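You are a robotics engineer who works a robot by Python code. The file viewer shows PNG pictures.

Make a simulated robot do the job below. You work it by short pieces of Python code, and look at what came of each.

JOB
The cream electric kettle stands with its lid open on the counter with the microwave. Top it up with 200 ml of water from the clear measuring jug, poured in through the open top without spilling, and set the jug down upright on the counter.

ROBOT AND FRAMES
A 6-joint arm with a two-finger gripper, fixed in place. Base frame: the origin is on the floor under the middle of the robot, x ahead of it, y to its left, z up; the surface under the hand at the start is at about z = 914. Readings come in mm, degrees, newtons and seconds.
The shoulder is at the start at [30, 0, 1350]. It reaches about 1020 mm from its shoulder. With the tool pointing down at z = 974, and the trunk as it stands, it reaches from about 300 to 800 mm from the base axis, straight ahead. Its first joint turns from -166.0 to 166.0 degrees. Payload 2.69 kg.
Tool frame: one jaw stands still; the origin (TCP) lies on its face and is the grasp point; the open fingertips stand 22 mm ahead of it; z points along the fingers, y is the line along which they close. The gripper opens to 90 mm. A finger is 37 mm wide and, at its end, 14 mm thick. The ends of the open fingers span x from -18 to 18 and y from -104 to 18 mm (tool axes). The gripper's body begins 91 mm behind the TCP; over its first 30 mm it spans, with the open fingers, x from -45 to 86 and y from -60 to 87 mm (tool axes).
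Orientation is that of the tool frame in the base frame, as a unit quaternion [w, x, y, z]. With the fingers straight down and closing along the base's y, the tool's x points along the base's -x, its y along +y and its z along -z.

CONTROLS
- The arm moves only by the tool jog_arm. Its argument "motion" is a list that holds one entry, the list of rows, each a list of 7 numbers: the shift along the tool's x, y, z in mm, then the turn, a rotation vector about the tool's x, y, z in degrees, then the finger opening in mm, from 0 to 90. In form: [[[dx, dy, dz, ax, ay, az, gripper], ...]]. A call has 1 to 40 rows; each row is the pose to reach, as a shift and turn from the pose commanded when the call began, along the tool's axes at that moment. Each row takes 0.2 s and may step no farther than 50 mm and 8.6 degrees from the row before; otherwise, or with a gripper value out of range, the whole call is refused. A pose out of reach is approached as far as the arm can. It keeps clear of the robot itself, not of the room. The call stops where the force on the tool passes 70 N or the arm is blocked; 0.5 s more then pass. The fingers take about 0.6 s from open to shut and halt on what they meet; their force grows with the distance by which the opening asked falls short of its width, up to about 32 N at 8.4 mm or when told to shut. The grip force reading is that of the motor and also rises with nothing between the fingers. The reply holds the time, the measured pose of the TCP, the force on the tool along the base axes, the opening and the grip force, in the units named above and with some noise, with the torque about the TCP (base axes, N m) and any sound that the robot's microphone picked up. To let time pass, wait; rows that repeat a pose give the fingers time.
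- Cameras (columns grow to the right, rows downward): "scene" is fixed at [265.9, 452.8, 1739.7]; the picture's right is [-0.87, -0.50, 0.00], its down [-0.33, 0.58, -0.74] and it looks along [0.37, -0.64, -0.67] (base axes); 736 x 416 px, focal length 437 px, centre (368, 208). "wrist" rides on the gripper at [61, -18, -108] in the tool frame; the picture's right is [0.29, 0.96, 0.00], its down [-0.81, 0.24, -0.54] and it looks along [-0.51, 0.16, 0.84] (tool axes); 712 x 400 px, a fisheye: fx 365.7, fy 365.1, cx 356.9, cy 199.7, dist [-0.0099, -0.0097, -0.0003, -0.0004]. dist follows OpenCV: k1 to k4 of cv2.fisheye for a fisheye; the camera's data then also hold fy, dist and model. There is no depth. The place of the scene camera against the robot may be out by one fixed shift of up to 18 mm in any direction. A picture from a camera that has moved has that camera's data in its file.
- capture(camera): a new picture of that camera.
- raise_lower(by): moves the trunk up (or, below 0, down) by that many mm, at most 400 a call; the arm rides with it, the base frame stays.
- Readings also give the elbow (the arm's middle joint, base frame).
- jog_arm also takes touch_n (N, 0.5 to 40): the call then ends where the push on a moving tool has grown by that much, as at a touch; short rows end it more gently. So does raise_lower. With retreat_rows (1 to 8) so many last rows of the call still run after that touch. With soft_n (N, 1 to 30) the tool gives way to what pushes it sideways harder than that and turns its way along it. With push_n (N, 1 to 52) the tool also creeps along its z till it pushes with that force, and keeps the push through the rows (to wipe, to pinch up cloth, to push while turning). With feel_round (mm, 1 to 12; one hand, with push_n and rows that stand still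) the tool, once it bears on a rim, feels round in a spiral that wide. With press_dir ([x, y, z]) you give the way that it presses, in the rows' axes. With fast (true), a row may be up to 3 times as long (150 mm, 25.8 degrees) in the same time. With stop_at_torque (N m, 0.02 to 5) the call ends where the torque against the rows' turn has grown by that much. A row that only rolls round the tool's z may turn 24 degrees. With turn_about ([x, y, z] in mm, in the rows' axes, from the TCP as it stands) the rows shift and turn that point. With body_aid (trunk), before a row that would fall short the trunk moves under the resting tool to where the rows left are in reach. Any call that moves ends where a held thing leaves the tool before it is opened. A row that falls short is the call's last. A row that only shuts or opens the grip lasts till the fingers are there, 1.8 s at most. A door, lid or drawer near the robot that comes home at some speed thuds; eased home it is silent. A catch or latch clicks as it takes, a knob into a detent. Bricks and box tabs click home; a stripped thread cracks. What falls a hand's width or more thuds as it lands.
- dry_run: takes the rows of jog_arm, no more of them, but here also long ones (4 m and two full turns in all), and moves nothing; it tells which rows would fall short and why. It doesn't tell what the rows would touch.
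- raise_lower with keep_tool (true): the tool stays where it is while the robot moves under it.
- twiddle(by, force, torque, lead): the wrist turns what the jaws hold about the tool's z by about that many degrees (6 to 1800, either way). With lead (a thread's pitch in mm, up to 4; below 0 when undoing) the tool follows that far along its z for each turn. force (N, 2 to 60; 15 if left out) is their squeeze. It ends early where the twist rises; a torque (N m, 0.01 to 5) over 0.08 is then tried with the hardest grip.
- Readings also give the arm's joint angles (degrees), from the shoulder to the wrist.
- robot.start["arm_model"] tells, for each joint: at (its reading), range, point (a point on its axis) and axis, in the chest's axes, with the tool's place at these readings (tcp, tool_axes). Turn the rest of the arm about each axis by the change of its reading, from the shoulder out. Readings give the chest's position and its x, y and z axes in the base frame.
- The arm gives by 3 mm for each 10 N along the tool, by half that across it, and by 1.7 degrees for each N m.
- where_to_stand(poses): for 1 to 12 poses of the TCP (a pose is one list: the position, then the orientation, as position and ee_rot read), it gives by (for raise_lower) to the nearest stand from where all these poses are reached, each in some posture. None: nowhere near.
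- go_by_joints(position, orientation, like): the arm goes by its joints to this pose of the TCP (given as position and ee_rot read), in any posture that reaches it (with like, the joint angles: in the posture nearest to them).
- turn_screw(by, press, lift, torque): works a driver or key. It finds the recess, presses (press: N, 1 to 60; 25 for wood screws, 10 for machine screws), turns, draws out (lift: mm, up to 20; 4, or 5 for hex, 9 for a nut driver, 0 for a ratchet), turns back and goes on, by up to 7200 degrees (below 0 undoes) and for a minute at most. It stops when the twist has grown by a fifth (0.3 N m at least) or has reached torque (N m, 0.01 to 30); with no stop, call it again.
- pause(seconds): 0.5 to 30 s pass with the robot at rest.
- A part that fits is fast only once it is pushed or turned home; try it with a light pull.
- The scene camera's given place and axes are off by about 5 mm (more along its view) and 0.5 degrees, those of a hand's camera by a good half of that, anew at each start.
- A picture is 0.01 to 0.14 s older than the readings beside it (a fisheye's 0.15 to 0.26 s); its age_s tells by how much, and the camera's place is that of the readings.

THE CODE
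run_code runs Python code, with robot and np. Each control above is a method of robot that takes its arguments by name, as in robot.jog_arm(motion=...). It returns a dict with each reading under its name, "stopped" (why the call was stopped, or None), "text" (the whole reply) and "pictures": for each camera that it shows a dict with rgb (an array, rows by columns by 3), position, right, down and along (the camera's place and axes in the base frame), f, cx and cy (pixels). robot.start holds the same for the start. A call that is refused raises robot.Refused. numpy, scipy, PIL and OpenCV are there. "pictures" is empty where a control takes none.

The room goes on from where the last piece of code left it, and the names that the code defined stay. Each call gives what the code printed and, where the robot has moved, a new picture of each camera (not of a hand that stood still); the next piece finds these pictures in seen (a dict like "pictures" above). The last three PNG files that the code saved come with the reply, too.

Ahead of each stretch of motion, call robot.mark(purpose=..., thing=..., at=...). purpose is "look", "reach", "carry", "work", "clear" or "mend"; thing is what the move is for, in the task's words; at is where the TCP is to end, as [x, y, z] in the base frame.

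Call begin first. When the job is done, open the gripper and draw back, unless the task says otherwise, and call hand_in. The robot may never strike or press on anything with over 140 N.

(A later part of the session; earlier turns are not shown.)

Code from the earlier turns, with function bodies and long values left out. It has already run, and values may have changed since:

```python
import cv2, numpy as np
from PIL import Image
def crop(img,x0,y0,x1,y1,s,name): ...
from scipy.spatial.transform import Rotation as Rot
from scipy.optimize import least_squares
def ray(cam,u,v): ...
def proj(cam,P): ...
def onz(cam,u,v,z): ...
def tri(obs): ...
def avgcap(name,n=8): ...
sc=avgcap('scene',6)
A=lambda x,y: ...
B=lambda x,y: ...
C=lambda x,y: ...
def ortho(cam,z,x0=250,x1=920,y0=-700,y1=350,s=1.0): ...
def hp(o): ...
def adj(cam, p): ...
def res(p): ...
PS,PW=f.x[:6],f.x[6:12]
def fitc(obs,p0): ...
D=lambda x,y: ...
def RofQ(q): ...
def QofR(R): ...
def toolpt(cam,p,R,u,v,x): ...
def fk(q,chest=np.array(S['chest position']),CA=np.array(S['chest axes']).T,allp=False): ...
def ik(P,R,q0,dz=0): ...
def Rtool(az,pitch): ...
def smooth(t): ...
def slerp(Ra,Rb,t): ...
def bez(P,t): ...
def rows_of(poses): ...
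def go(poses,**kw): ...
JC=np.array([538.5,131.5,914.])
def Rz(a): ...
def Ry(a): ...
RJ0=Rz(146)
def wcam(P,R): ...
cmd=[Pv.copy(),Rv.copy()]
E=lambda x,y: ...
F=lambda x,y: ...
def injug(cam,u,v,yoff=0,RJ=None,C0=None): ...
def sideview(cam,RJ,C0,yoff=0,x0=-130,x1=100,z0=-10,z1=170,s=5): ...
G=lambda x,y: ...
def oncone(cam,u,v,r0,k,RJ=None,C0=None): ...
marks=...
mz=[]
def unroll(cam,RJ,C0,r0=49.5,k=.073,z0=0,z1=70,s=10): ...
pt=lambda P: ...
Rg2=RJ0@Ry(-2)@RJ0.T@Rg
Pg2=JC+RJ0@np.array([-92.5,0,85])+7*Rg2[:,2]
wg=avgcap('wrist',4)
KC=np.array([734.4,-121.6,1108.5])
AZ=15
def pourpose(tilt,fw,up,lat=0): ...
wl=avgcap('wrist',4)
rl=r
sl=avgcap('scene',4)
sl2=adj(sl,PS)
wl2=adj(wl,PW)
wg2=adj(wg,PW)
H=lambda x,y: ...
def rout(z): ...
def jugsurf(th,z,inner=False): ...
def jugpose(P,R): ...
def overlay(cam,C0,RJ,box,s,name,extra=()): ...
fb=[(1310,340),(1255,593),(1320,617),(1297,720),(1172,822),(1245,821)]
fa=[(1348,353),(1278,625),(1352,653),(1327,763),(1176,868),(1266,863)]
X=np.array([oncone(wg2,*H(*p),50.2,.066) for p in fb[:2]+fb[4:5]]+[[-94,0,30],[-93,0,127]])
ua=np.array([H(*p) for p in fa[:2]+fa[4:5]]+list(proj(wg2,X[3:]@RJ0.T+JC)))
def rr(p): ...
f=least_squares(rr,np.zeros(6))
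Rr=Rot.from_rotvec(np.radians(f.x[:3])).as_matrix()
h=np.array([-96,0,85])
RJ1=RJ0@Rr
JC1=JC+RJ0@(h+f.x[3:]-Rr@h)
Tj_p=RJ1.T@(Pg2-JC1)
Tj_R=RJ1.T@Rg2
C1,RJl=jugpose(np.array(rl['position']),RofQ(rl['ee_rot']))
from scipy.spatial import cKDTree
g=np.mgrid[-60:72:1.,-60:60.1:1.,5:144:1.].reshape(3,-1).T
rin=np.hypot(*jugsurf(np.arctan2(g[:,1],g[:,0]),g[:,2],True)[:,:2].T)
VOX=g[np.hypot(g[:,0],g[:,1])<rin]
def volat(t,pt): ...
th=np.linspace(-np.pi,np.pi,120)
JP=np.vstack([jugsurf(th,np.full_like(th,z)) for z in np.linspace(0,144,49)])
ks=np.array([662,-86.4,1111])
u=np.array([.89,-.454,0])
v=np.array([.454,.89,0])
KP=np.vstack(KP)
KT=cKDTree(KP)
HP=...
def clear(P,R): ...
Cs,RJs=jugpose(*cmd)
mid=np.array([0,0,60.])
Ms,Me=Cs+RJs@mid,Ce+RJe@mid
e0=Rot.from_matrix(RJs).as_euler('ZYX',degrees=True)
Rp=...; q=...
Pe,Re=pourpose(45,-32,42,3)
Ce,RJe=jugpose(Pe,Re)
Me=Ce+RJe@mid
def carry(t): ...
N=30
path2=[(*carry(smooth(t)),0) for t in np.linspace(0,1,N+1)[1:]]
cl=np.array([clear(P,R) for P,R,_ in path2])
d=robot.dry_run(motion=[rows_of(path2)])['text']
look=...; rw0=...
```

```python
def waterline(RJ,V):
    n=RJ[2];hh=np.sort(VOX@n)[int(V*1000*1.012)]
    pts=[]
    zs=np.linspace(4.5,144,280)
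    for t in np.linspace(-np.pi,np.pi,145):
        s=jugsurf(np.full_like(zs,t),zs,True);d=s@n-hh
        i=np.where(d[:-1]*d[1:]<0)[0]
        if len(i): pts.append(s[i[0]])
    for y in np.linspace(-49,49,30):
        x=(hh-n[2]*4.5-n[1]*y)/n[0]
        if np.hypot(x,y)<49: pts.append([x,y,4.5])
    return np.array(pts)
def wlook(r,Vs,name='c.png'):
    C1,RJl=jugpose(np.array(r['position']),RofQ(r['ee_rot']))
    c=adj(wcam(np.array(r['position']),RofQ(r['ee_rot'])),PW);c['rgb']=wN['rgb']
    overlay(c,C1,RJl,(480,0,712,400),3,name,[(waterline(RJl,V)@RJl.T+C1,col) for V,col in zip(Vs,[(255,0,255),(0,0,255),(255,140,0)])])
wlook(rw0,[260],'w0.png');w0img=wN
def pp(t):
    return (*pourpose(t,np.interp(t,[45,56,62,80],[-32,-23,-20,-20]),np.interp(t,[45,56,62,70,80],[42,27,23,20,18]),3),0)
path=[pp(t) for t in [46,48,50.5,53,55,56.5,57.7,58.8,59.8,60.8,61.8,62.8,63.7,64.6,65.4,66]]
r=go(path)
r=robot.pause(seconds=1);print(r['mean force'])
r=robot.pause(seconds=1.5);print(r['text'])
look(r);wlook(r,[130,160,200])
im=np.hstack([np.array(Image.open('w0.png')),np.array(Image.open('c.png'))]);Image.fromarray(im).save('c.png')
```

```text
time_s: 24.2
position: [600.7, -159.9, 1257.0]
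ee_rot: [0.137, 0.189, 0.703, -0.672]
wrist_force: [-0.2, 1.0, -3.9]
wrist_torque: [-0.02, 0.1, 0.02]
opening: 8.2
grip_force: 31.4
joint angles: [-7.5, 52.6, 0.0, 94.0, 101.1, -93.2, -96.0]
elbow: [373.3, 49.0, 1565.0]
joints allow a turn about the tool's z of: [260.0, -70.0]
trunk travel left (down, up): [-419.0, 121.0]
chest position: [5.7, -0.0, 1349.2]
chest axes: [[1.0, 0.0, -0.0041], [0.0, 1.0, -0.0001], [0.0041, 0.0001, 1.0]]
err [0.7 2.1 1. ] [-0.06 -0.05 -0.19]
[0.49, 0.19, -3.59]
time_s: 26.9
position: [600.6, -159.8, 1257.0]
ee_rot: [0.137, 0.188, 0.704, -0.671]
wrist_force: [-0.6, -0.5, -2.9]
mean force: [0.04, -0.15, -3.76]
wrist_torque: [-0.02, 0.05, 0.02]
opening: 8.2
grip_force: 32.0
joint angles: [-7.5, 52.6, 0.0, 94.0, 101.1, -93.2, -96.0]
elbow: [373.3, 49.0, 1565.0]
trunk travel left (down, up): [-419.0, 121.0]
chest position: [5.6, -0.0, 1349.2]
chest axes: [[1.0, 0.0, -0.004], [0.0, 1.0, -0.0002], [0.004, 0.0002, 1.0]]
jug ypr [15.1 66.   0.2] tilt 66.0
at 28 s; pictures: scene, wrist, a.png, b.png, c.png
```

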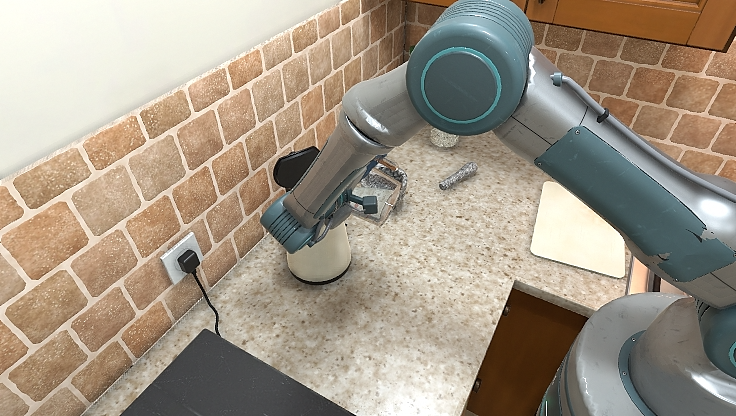

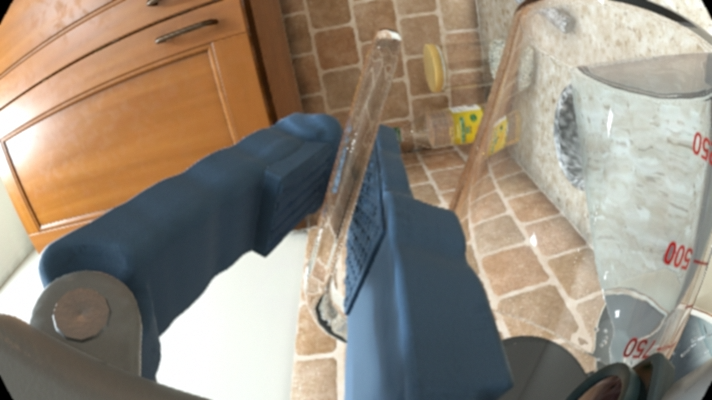

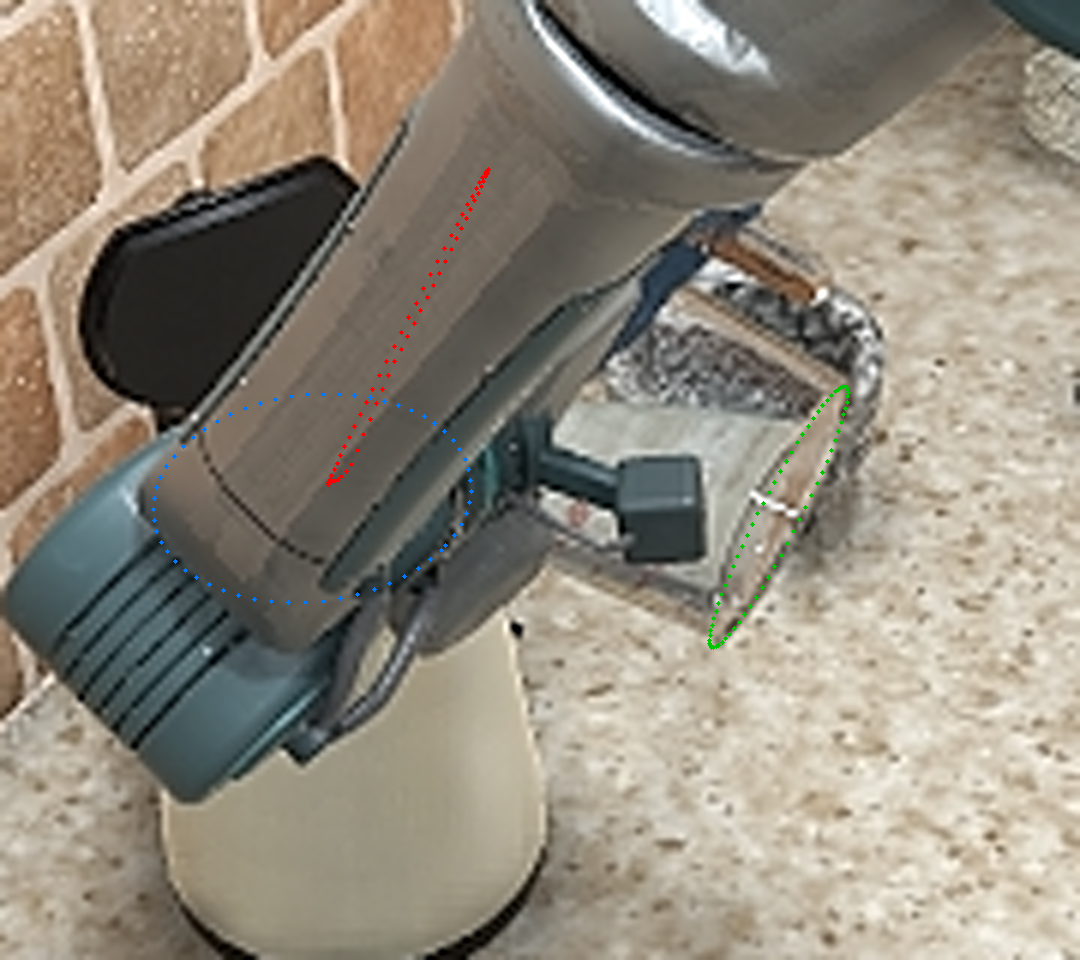

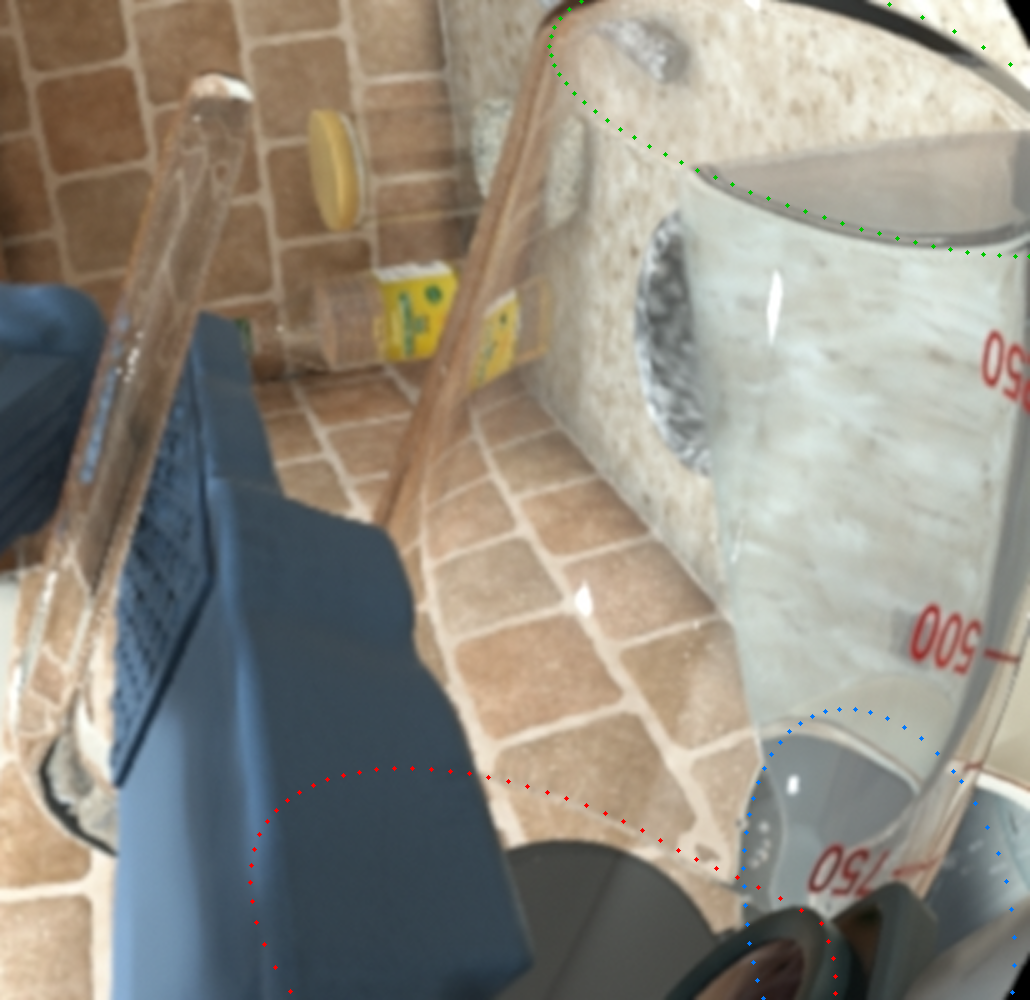

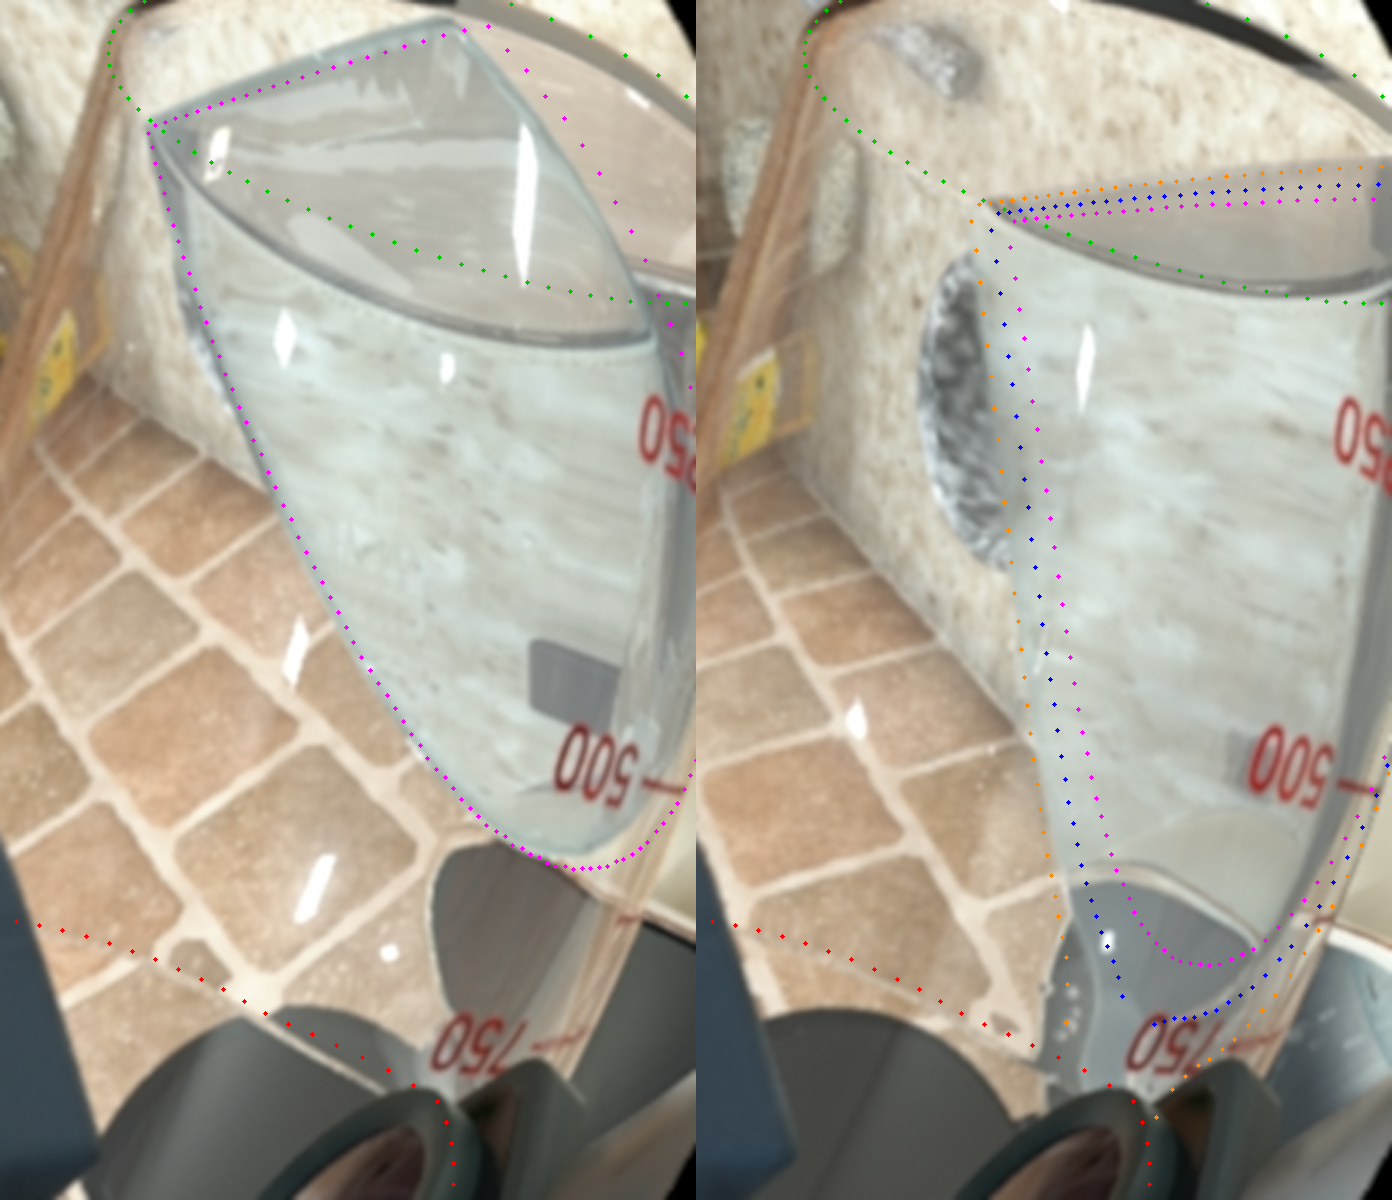

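```python
ims=[]
wN=dict(seen['wrist']);wlook(r,[160,180,200]);ims.append(np.array(Image.open('c.png')))
wN=avgcap('wrist',1);wlook(r,[160,180,200]);ims.append(np.array(Image.open('c.png')))
Image.fromarray(np.hstack(ims)).save('c.png')
```

```text
at 32 s; pictures: c.png
```

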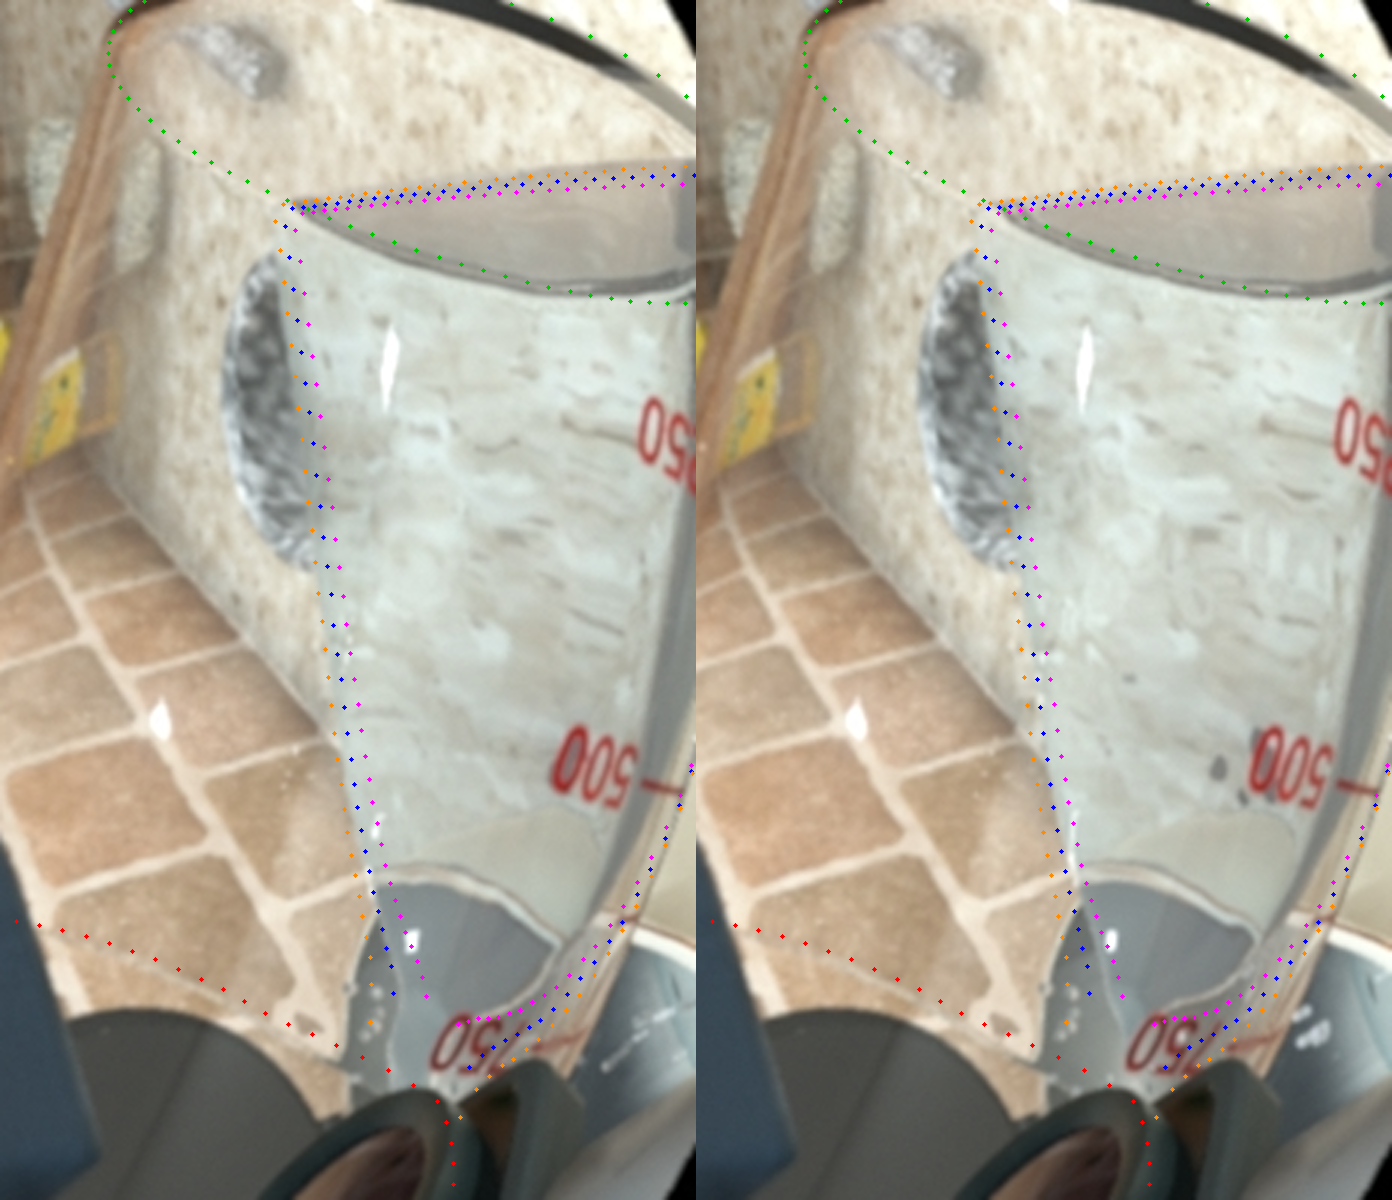

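```python
r=go([pp(t) for t in np.linspace(66,74.5,13)[1:]])
r=robot.pause(seconds=2);print(r['mean force'])
r=robot.pause(seconds=2.5);print(r['text'])
wN=avgcap('wrist',1);wlook(r,[60,80,100])
print(np.degrees(np.arccos(jugpose(np.array(r['position']),RofQ(r['ee_rot']))[1][2,2])))
```

```text
time_s: 38.8
position: [620.5, -156.3, 1270.9]
ee_rot: [0.091, 0.136, 0.699, -0.697]
wrist_force: [-0.4, -0.6, -3.0]
wrist_torque: [0.02, 0.04, -0.02]
opening: 8.2
grip_force: 31.9
joint angles: [-7.7, 54.2, 0.0, 89.5, 99.6, -96.0, -107.0]
elbow: [377.9, 46.2, 1556.0]
joints allow a turn about the tool's z of: [280.0, -60.0]
trunk travel left (down, up): [-419.0, 121.0]
chest position: [5.6, -0.0, 1349.2]
chest axes: [[1.0, 0.0, -0.004], [0.0, 1.0, -0.0002], [0.004, 0.0002, 1.0]]
err [1.2 0.5 0.9] [-0.03  0.01  0.07]
[0.1, -0.1, -2.57]
time_s: 43.5
position: [620.6, -156.2, 1270.9]
ee_rot: [0.091, 0.136, 0.699, -0.697]
wrist_force: [0.2, 0.6, -2.4]
mean force: [0.1, -0.16, -2.49]
wrist_torque: [-0.01, -0.01, 0.0]
opening: 8.2
grip_force: 31.8
joint angles: [-7.7, 54.2, 0.0, 89.5, 99.6, -96.0, -107.0]
elbow: [377.9, 46.2, 1556.0]
trunk travel left (down, up): [-419.0, 121.0]
chest position: [5.6, 0.1, 1349.2]
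chest axes: [[1.0, 0.0, -0.004], [0.0, 1.0, -0.0002], [0.004, 0.0002, 1.0]]
74.51286865821578
at 44 s; pictures: scene, wrist, c.png
```

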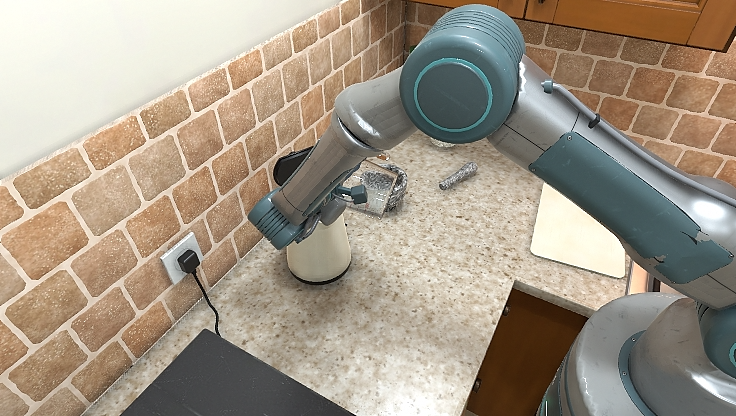

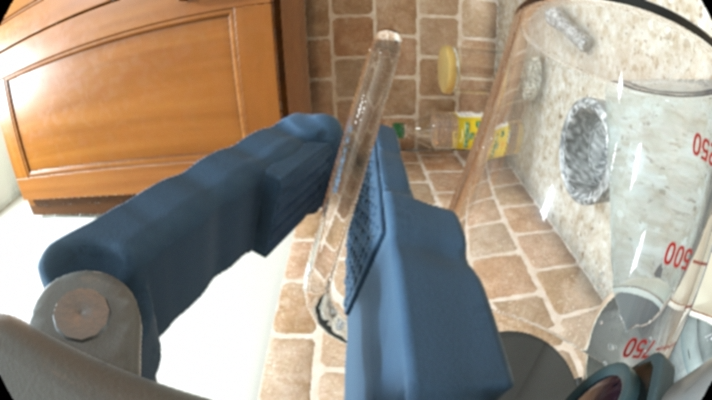

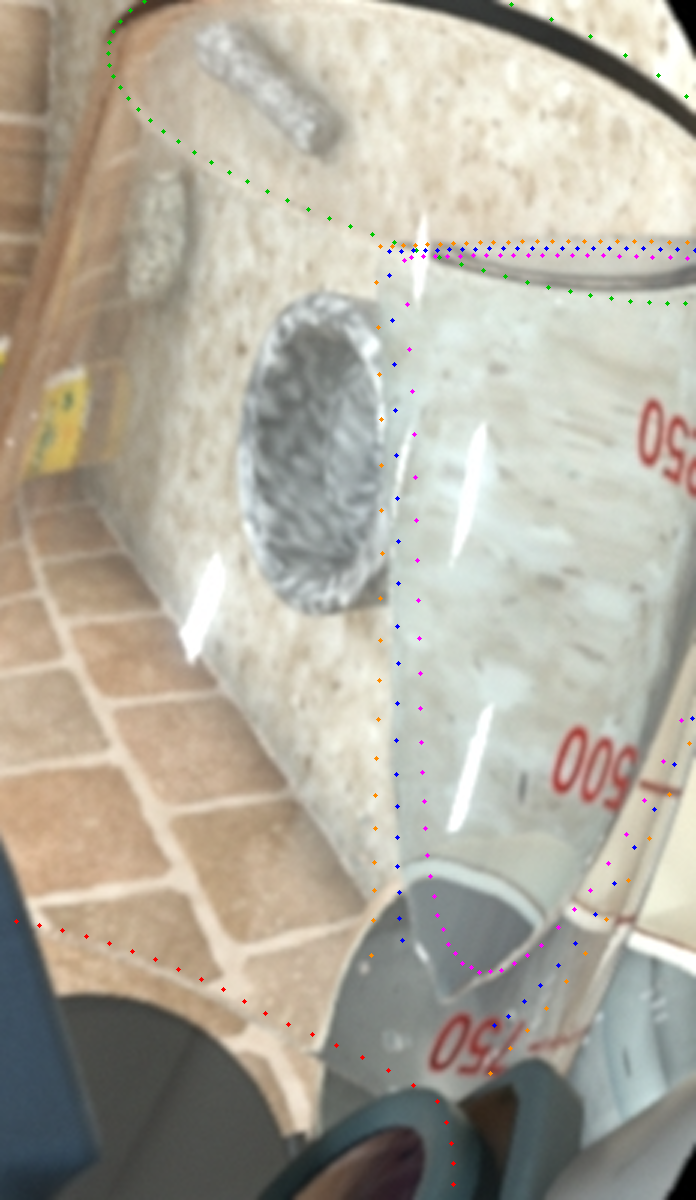

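```python
wN=avgcap('wrist',1);wlook(r,[60,80,100],'w0.png')
r=go([pp(t) for t in np.linspace(74.5,77.6,6)[1:]])
r=robot.pause(seconds=1.5);print(r['mean force'])
r=robot.pause(seconds=3);print(r['text'])
wN=avgcap('wrist',1);wlook(r,[45,60,75])
print(np.degrees(np.arccos(jugpose(np.array(r['position']),RofQ(r['ee_rot']))[1][2,2])))
im=np.hstack([np.array(Image.open('w0.png')),np.array(Image.open('c.png'))]);Image.fromarray(im).save('c.png')
import os;os.remove('w0.png')
```

```text
time_s: 49.8
position: [627.9, -155.0, 1275.6]
ee_rot: [-0.074, -0.119, -0.695, 0.706]
wrist_force: [0.0, -0.1, -2.3]
wrist_torque: [-0.02, -0.01, -0.04]
opening: 8.2
grip_force: 31.4
joint angles: [-7.7, 54.9, 0.0, 87.8, 98.9, -97.2, -110.8]
elbow: [383.1, 48.3, 1550.5]
joints allow a turn about the tool's z of: [280.0, -60.0]
trunk travel left (down, up): [-419.0, 121.0]
chest position: [5.6, 0.1, 1349.2]
chest axes: [[1.0, 0.0, -0.004], [0.0, 1.0, -0.0002], [0.004, 0.0002, 1.0]]
err [ 1.  -0.2  1. ] [-0.18 -0.17 -0.08]
[-0.06, -0.2, -2.28]
time_s: 54.5
position: [628.0, -154.9, 1275.5]
ee_rot: [-0.074, -0.119, -0.695, 0.706]
wrist_force: [0.7, 0.0, -1.9]
mean force: [-0.1, -0.07, -2.04]
wrist_torque: [-0.01, 0.02, -0.01]
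opening: 8.2
grip_force: 31.9
joint angles: [-7.7, 54.9, 0.0, 87.8, 98.9, -97.2, -110.8]
elbow: [383.1, 48.3, 1550.5]
trunk travel left (down, up): [-419.0, 121.0]
chest position: [5.7, 0.1, 1349.2]
chest axes: [[1.0, 0.0, -0.004], [0.0, 1.0, -0.0002], [0.004, 0.0002, 1.0]]
77.47847722461641
at 55 s; pictures: scene, wrist, c.png
```

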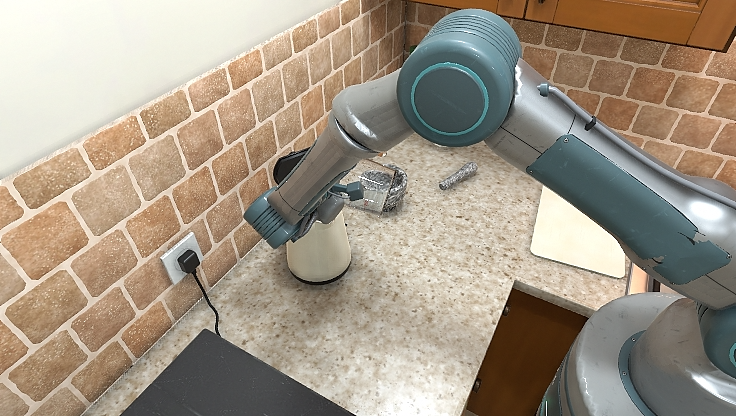

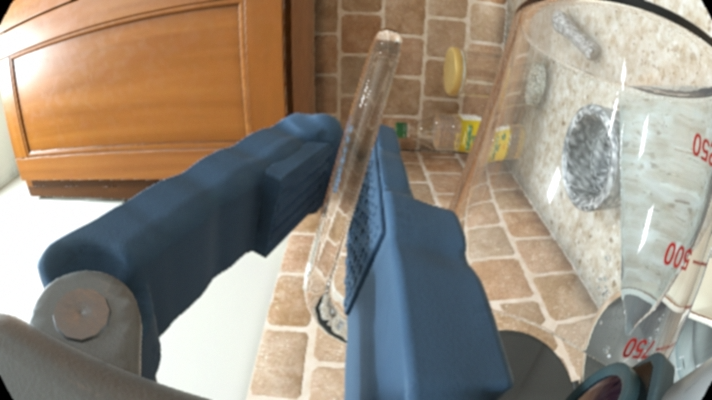

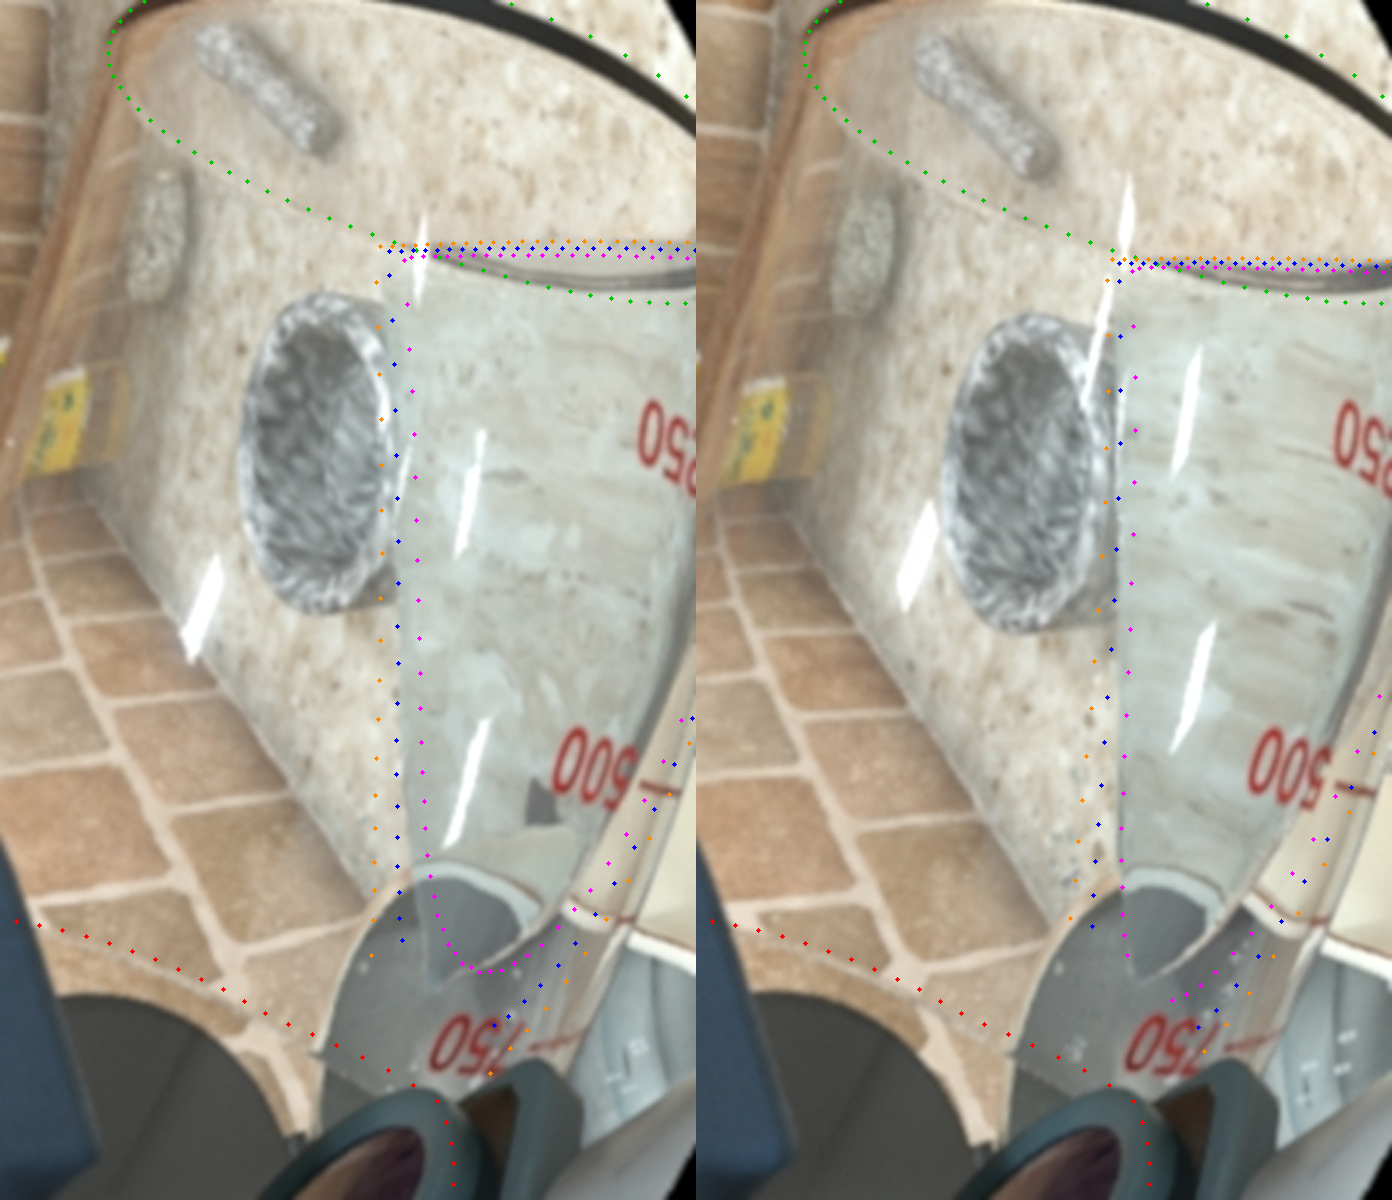

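```python
robot.mark(purpose='work',thing='clear measuring jug',at=[float(x) for x in pp(45)[0]])
r=go([pp(t) for t in [75.5,71.5,66,60,54.5,49.5,46,45]])
r=robot.pause(seconds=2.5);print(r['mean force'])
look(r);wlook(r,[45,60,75])
```

```text
time_s: 56.9
position: [552.9, -173.4, 1225.7]
ee_rot: [0.25, 0.307, 0.699, -0.595]
wrist_force: [0.5, 0.8, -2.0]
wrist_torque: [-0.02, 0.06, -0.01]
opening: 8.2
grip_force: 31.9
joint angles: [-6.6, 48.4, 0.0, 106.2, 100.9, -84.5, -68.5]
elbow: [357.0, 36.9, 1588.8]
joints allow a turn about the tool's z of: [240.0, -100.0]
trunk travel left (down, up): [-419.0, 121.0]
chest position: [4.7, -0.2, 1348.9]
chest axes: [[1.0, 0.0, -0.0036], [0.0, 1.0, -0.0001], [0.0036, 0.0001, 1.0]]
err [0.4 1.3 0.6] [-0.15  0.21  0.1 ]
[0.02, 0.14, -2.21]
jug ypr [15.1 45.   0.1] tilt 45.05
at 60 s; pictures: scene, wrist, a.png, b.png, c.png
```

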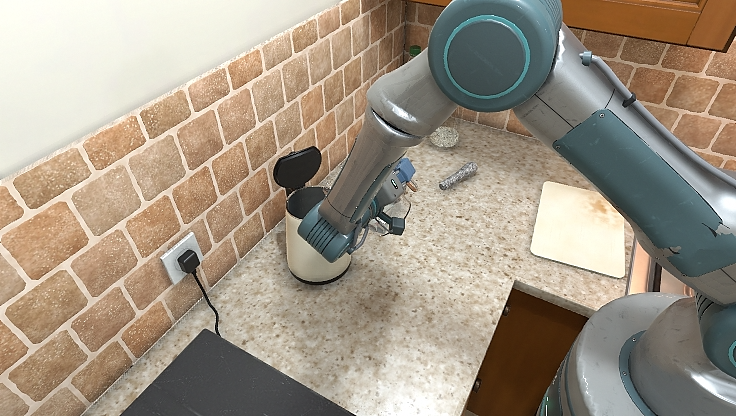

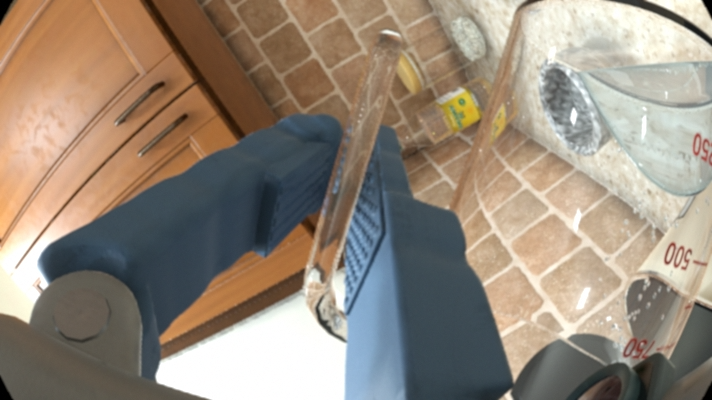

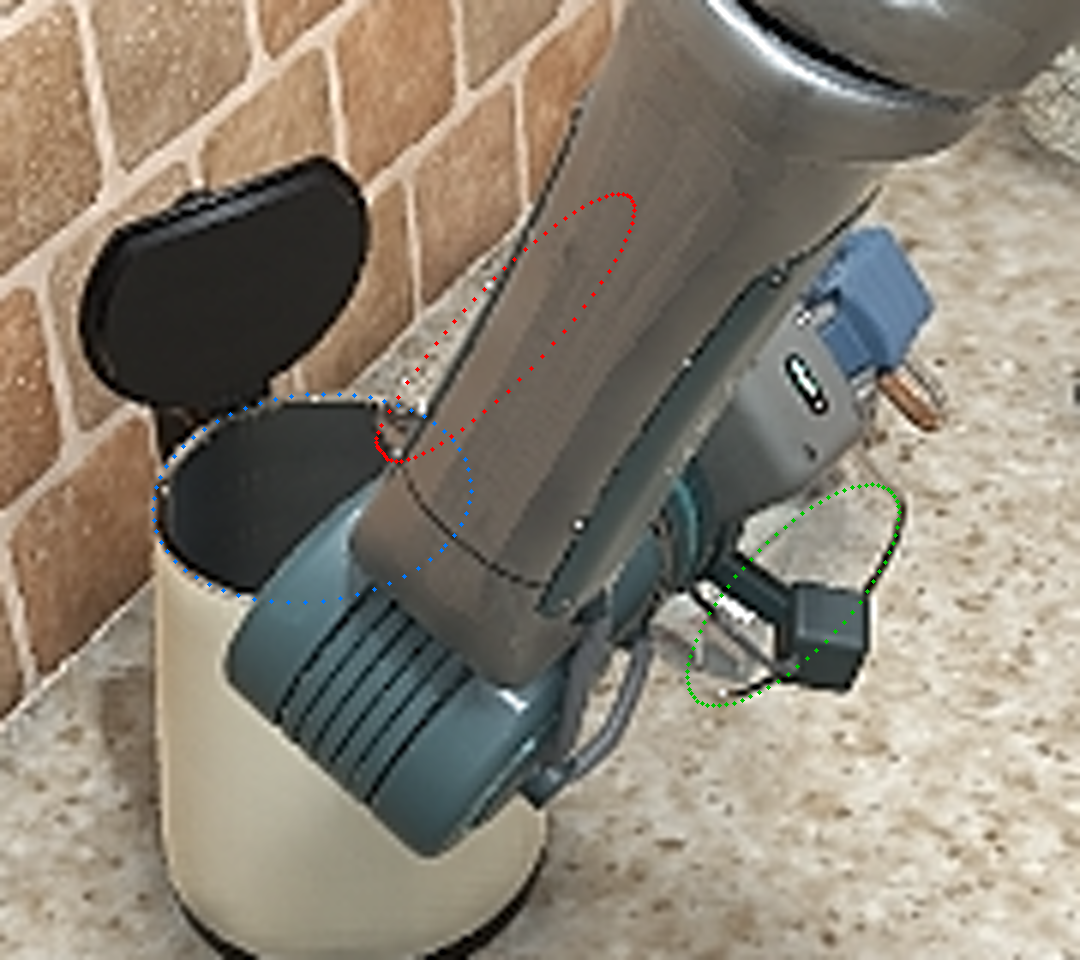

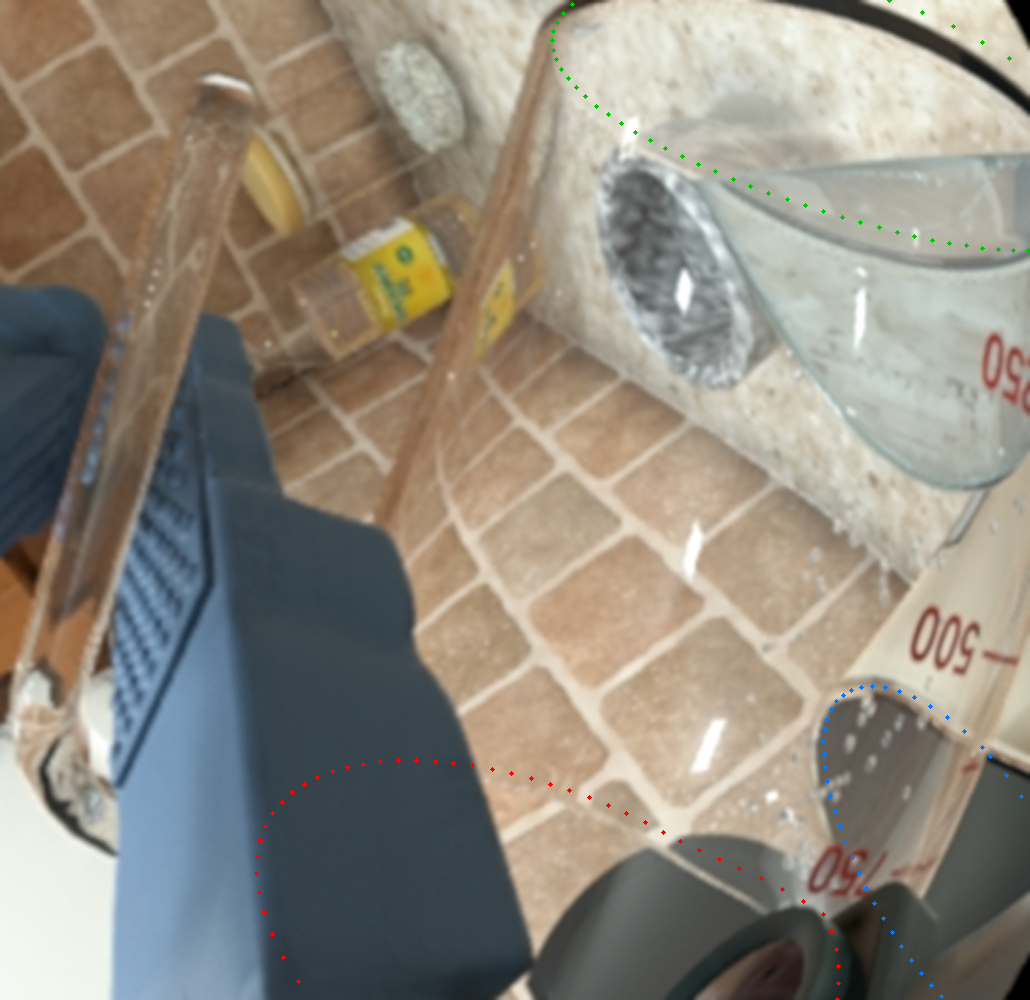

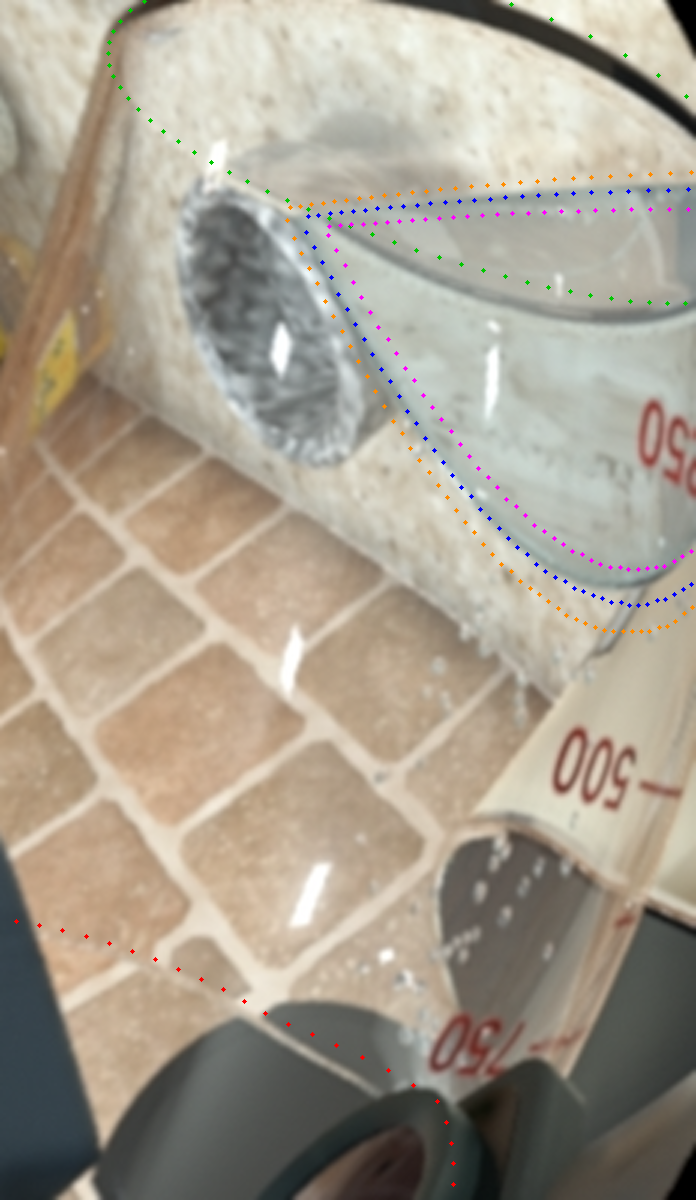

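```python
H2=lambda x,y:(300+(x+.5)/2.5-.5,(y+.5)/2.5-.5)
ua=np.array([H2(994,361),H2(924,629),H2(820,872)]+list(proj(wg2,X[3:]@RJ0.T+JC)+[[1.5,.5],[0,0]]))
f=least_squares(rr,np.zeros(6));print(f.x.round(2),f.fun.round(1))
Rr=Rot.from_rotvec(np.radians(f.x[:3])).as_matrix()
RJ1=RJ0@Rr;JC1=JC+RJ0@(h+f.x[3:]-Rr@h)
Tj_p=RJ1.T@(Pg2-JC1);Tj_R=RJ1.T@Rg2
Cs,RJs=jugpose(*cmd);Ms=Cs+RJs@mid;e0=Rot.from_matrix(RJs).as_euler('ZYX',degrees=True)
Cd=np.array([536,126,914.]);Me=Cd+mid+[0,0,7];YD=150
def back(t):
    k=max(0,(.55-t)/.55)**1.6
    RJ=Rot.from_euler('ZYX',[e0[0]+(YD-e0[0])*min(1,t/.97),e0[1]*k,e0[2]*k],degrees=True).as_matrix()
    Mm=bez([Ms,Ms+[-60,35,10],Me+[-3,-5,170],Me],t)
    return Mm+RJ@(Tj_p-mid),RJ@Tj_R
N=29
path3=[(*back(smooth(t)),0) for t in np.linspace(0,1,N+1)[1:]]
cl=np.array([clear(P,R) for P,R,_ in path3]);print(cl.min(0))
st=max(np.degrees(Rot.from_matrix(a[1]@b[1].T).magnitude()) for a,b in zip(path3,path3[1:]));print(st)
d=robot.dry_run(motion=[rows_of(path3)])['text'];print(d)
if 'every row' in d and cl.min()>15:
    Pd,Rd,_=path3[-1]
    robot.mark(purpose='carry',thing='clear measuring jug',at=[float(x) for x in Pd-[0,0,7]])
    r=go(path3)
    r=go([(Pd-[0,0,z],Rd,0) for z in (2.5,4.5,6,7,8,9)],touch_n=2.5)
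```

```text
[ 1.9  -0.23  4.92  0.14 -0.08  0.54] [-0.1 -0.5 -0.3  1.2  0.8 -0.6  0.   0.1 -0.3 -0.4  0.1 -0.1  0.5]
[24 47]
7.750335884342657
every row is in reach
time_s: 65.6
position: [619.9, 84.3, 1004.5]
ee_rot: [0.514, -0.364, 0.724, 0.282]
wrist_force: [0.1, 0.4, -1.8]
wrist_torque: [-0.05, -0.15, 0.01]
opening: 8.2
grip_force: 31.7
joint angles: [12.4, 70.2, 0.0, 104.4, -69.6, -69.9, 7.2]
elbow: [416.2, -84.4, 1449.2]
joints allow a turn about the tool's z of: [160.0, -180.0]
trunk travel left (down, up): [-419.0, 121.0]
chest position: [5.6, -0.4, 1349.5]
chest axes: [[1.0, 0.0, -0.0039], [0.0, 1.0, 0.0005], [0.0039, -0.0005, 1.0]]
err [-0.2 -1.1  1.2] [-0.06  0.17 -0.34]
time_s: 67.3
position: [620.3, 84.7, 996.5]
ee_rot: [0.513, -0.365, 0.724, 0.282]
wrist_force: [-0.4, -0.6, -1.9]
wrist_torque: [-0.06, -0.13, 0.03]
opening: 8.2
grip_force: 32.2
joint angles: [12.4, 71.3, 0.0, 103.7, -69.5, -70.0, 6.8]
elbow: [418.1, -89.3, 1441.6]
joints allow a turn about the tool's z of: [160.0, -180.0]
trunk travel left (down, up): [-419.0, 121.0]
chest position: [5.4, -0.4, 1349.5]
chest axes: [[1.0, 0.0, -0.0038], [0.0, 1.0, 0.0005], [0.0038, -0.0005, 1.0]]
stopped in row 6: the force on the tool changed by as much as was asked; the commanded pose now lies on the row's line, as far along as the tool got
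err [ 0.2 -0.7  2.2] [-0.16  0.22 -0.23]
at 67 s; pictures: scene, wrist
```

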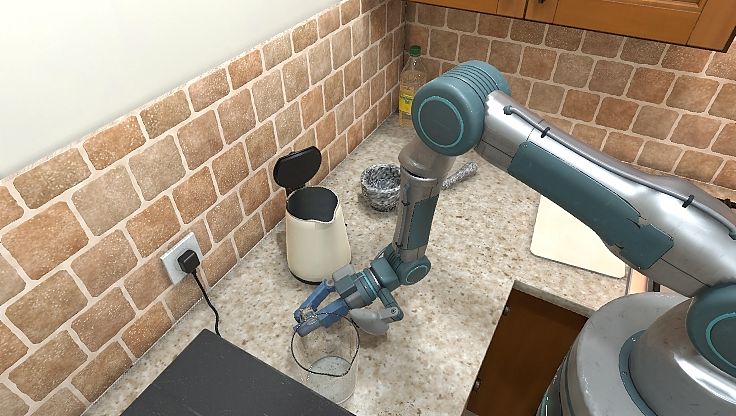

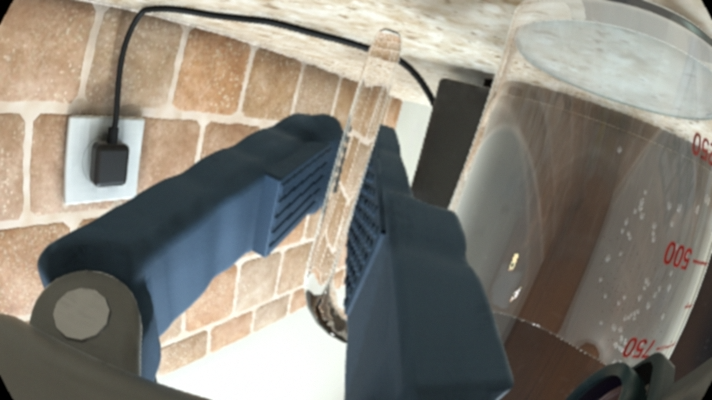

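```python
cmd[1]=Rd.copy()
r=go([(cmd[0]-[0,0,1.3],Rd,0)])
```

```text
time_s: 67.9
position: [622.8, 84.7, 996.4]
ee_rot: [0.513, -0.364, 0.724, 0.284]
wrist_force: [0.3, -0.3, 0.1]
wrist_torque: [-0.06, -0.08, -0.01]
opening: 8.2
grip_force: 31.7
joint angles: [12.4, 71.4, 0.0, 103.4, -69.6, -70.0, 7.1]
elbow: [420.9, -85.8, 1443.8]
joints allow a turn about the tool's z of: [160.0, -180.0]
trunk travel left (down, up): [-419.0, 121.0]
chest position: [5.3, -0.5, 1349.5]
chest axes: [[1.0, 0.0, -0.0037], [0.0, 1.0, 0.0006], [0.0037, -0.0006, 1.0]]
err [2.5 0.  1.2] [ 0.06  0.34 -0.19]
at 68 s; pictures: scene, wrist
```

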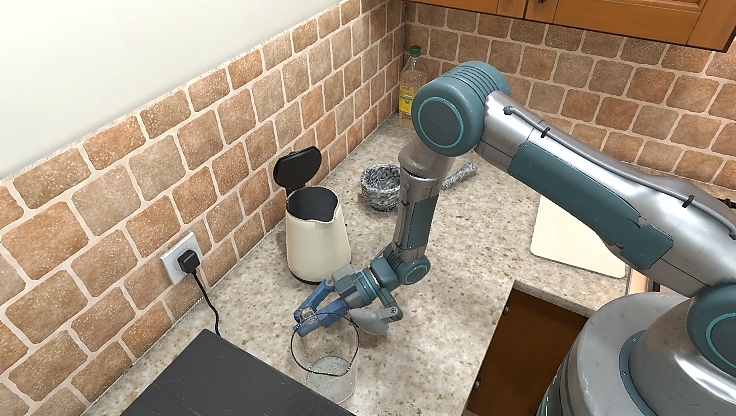

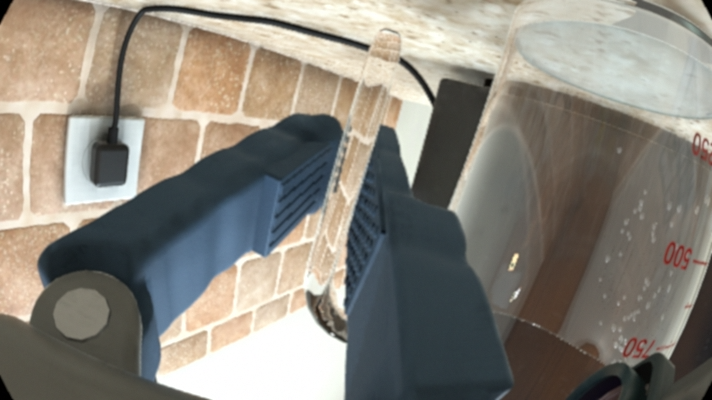

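```python
Pr=cmd[0].copy();Pend=Pr-150*Rd[:,2]+np.array([-25,10,25])
robot.mark(purpose='clear',thing='clear measuring jug',at=[float(x) for x in Pend])
path=[(Pr,Rd,32),(Pr+2.5*Rd[:,1]-3*Rd[:,2],Rd,32),(Pr+3.5*Rd[:,1]-14*Rd[:,2],Rd,32),(Pr+4.5*Rd[:,1]-33*Rd[:,2],Rd,36),(Pr+5.5*Rd[:,1]-58*Rd[:,2],Rd,44)]
Pb=path[-1][0]
path+=[(bez([Pb,Pb-50*Rd[:,2],Pend],t),Rd,g) for t,g in[(.28,56),(.56,68),(.78,80),(.93,90),(1,90)]]
r=go(path)
sE=avgcap('scene',5);wE=avgcap('wrist',5)
crop(sE['rgb'],230,130,450,416,4,'a.png')
crop(sc['rgb'],230,130,450,416,4,'b.png')
crop(wE['rgb'],280,0,600,240,4,'c.png')
```

```text
time_s: 70.7
position: [513.8, -22.1, 1066.9]
ee_rot: [0.514, -0.366, 0.722, 0.284]
wrist_force: [-0.7, 0.2, -0.8]
wrist_torque: [0.02, -0.01, 0.06]
opening: 89.6
grip_force: 0.1
joint angles: [30.4, 60.2, 0.0, 120.0, -86.0, -72.0, 1.5]
elbow: [351.1, -186.7, 1517.8]
joints allow a turn about the tool's z of: [170.0, -170.0]
trunk travel left (down, up): [-419.0, 121.0]
chest position: [4.3, -1.7, 1350.1]
chest axes: [[1.0, 0.0, -0.0031], [0.0, 1.0, 0.0013], [0.0031, -0.0013, 1.0]]
err [-1.2  1.1  0.1] [0.05 0.07 0.02]
at 71 s; pictures: scene, wrist, a.png, b.png, c.png
```

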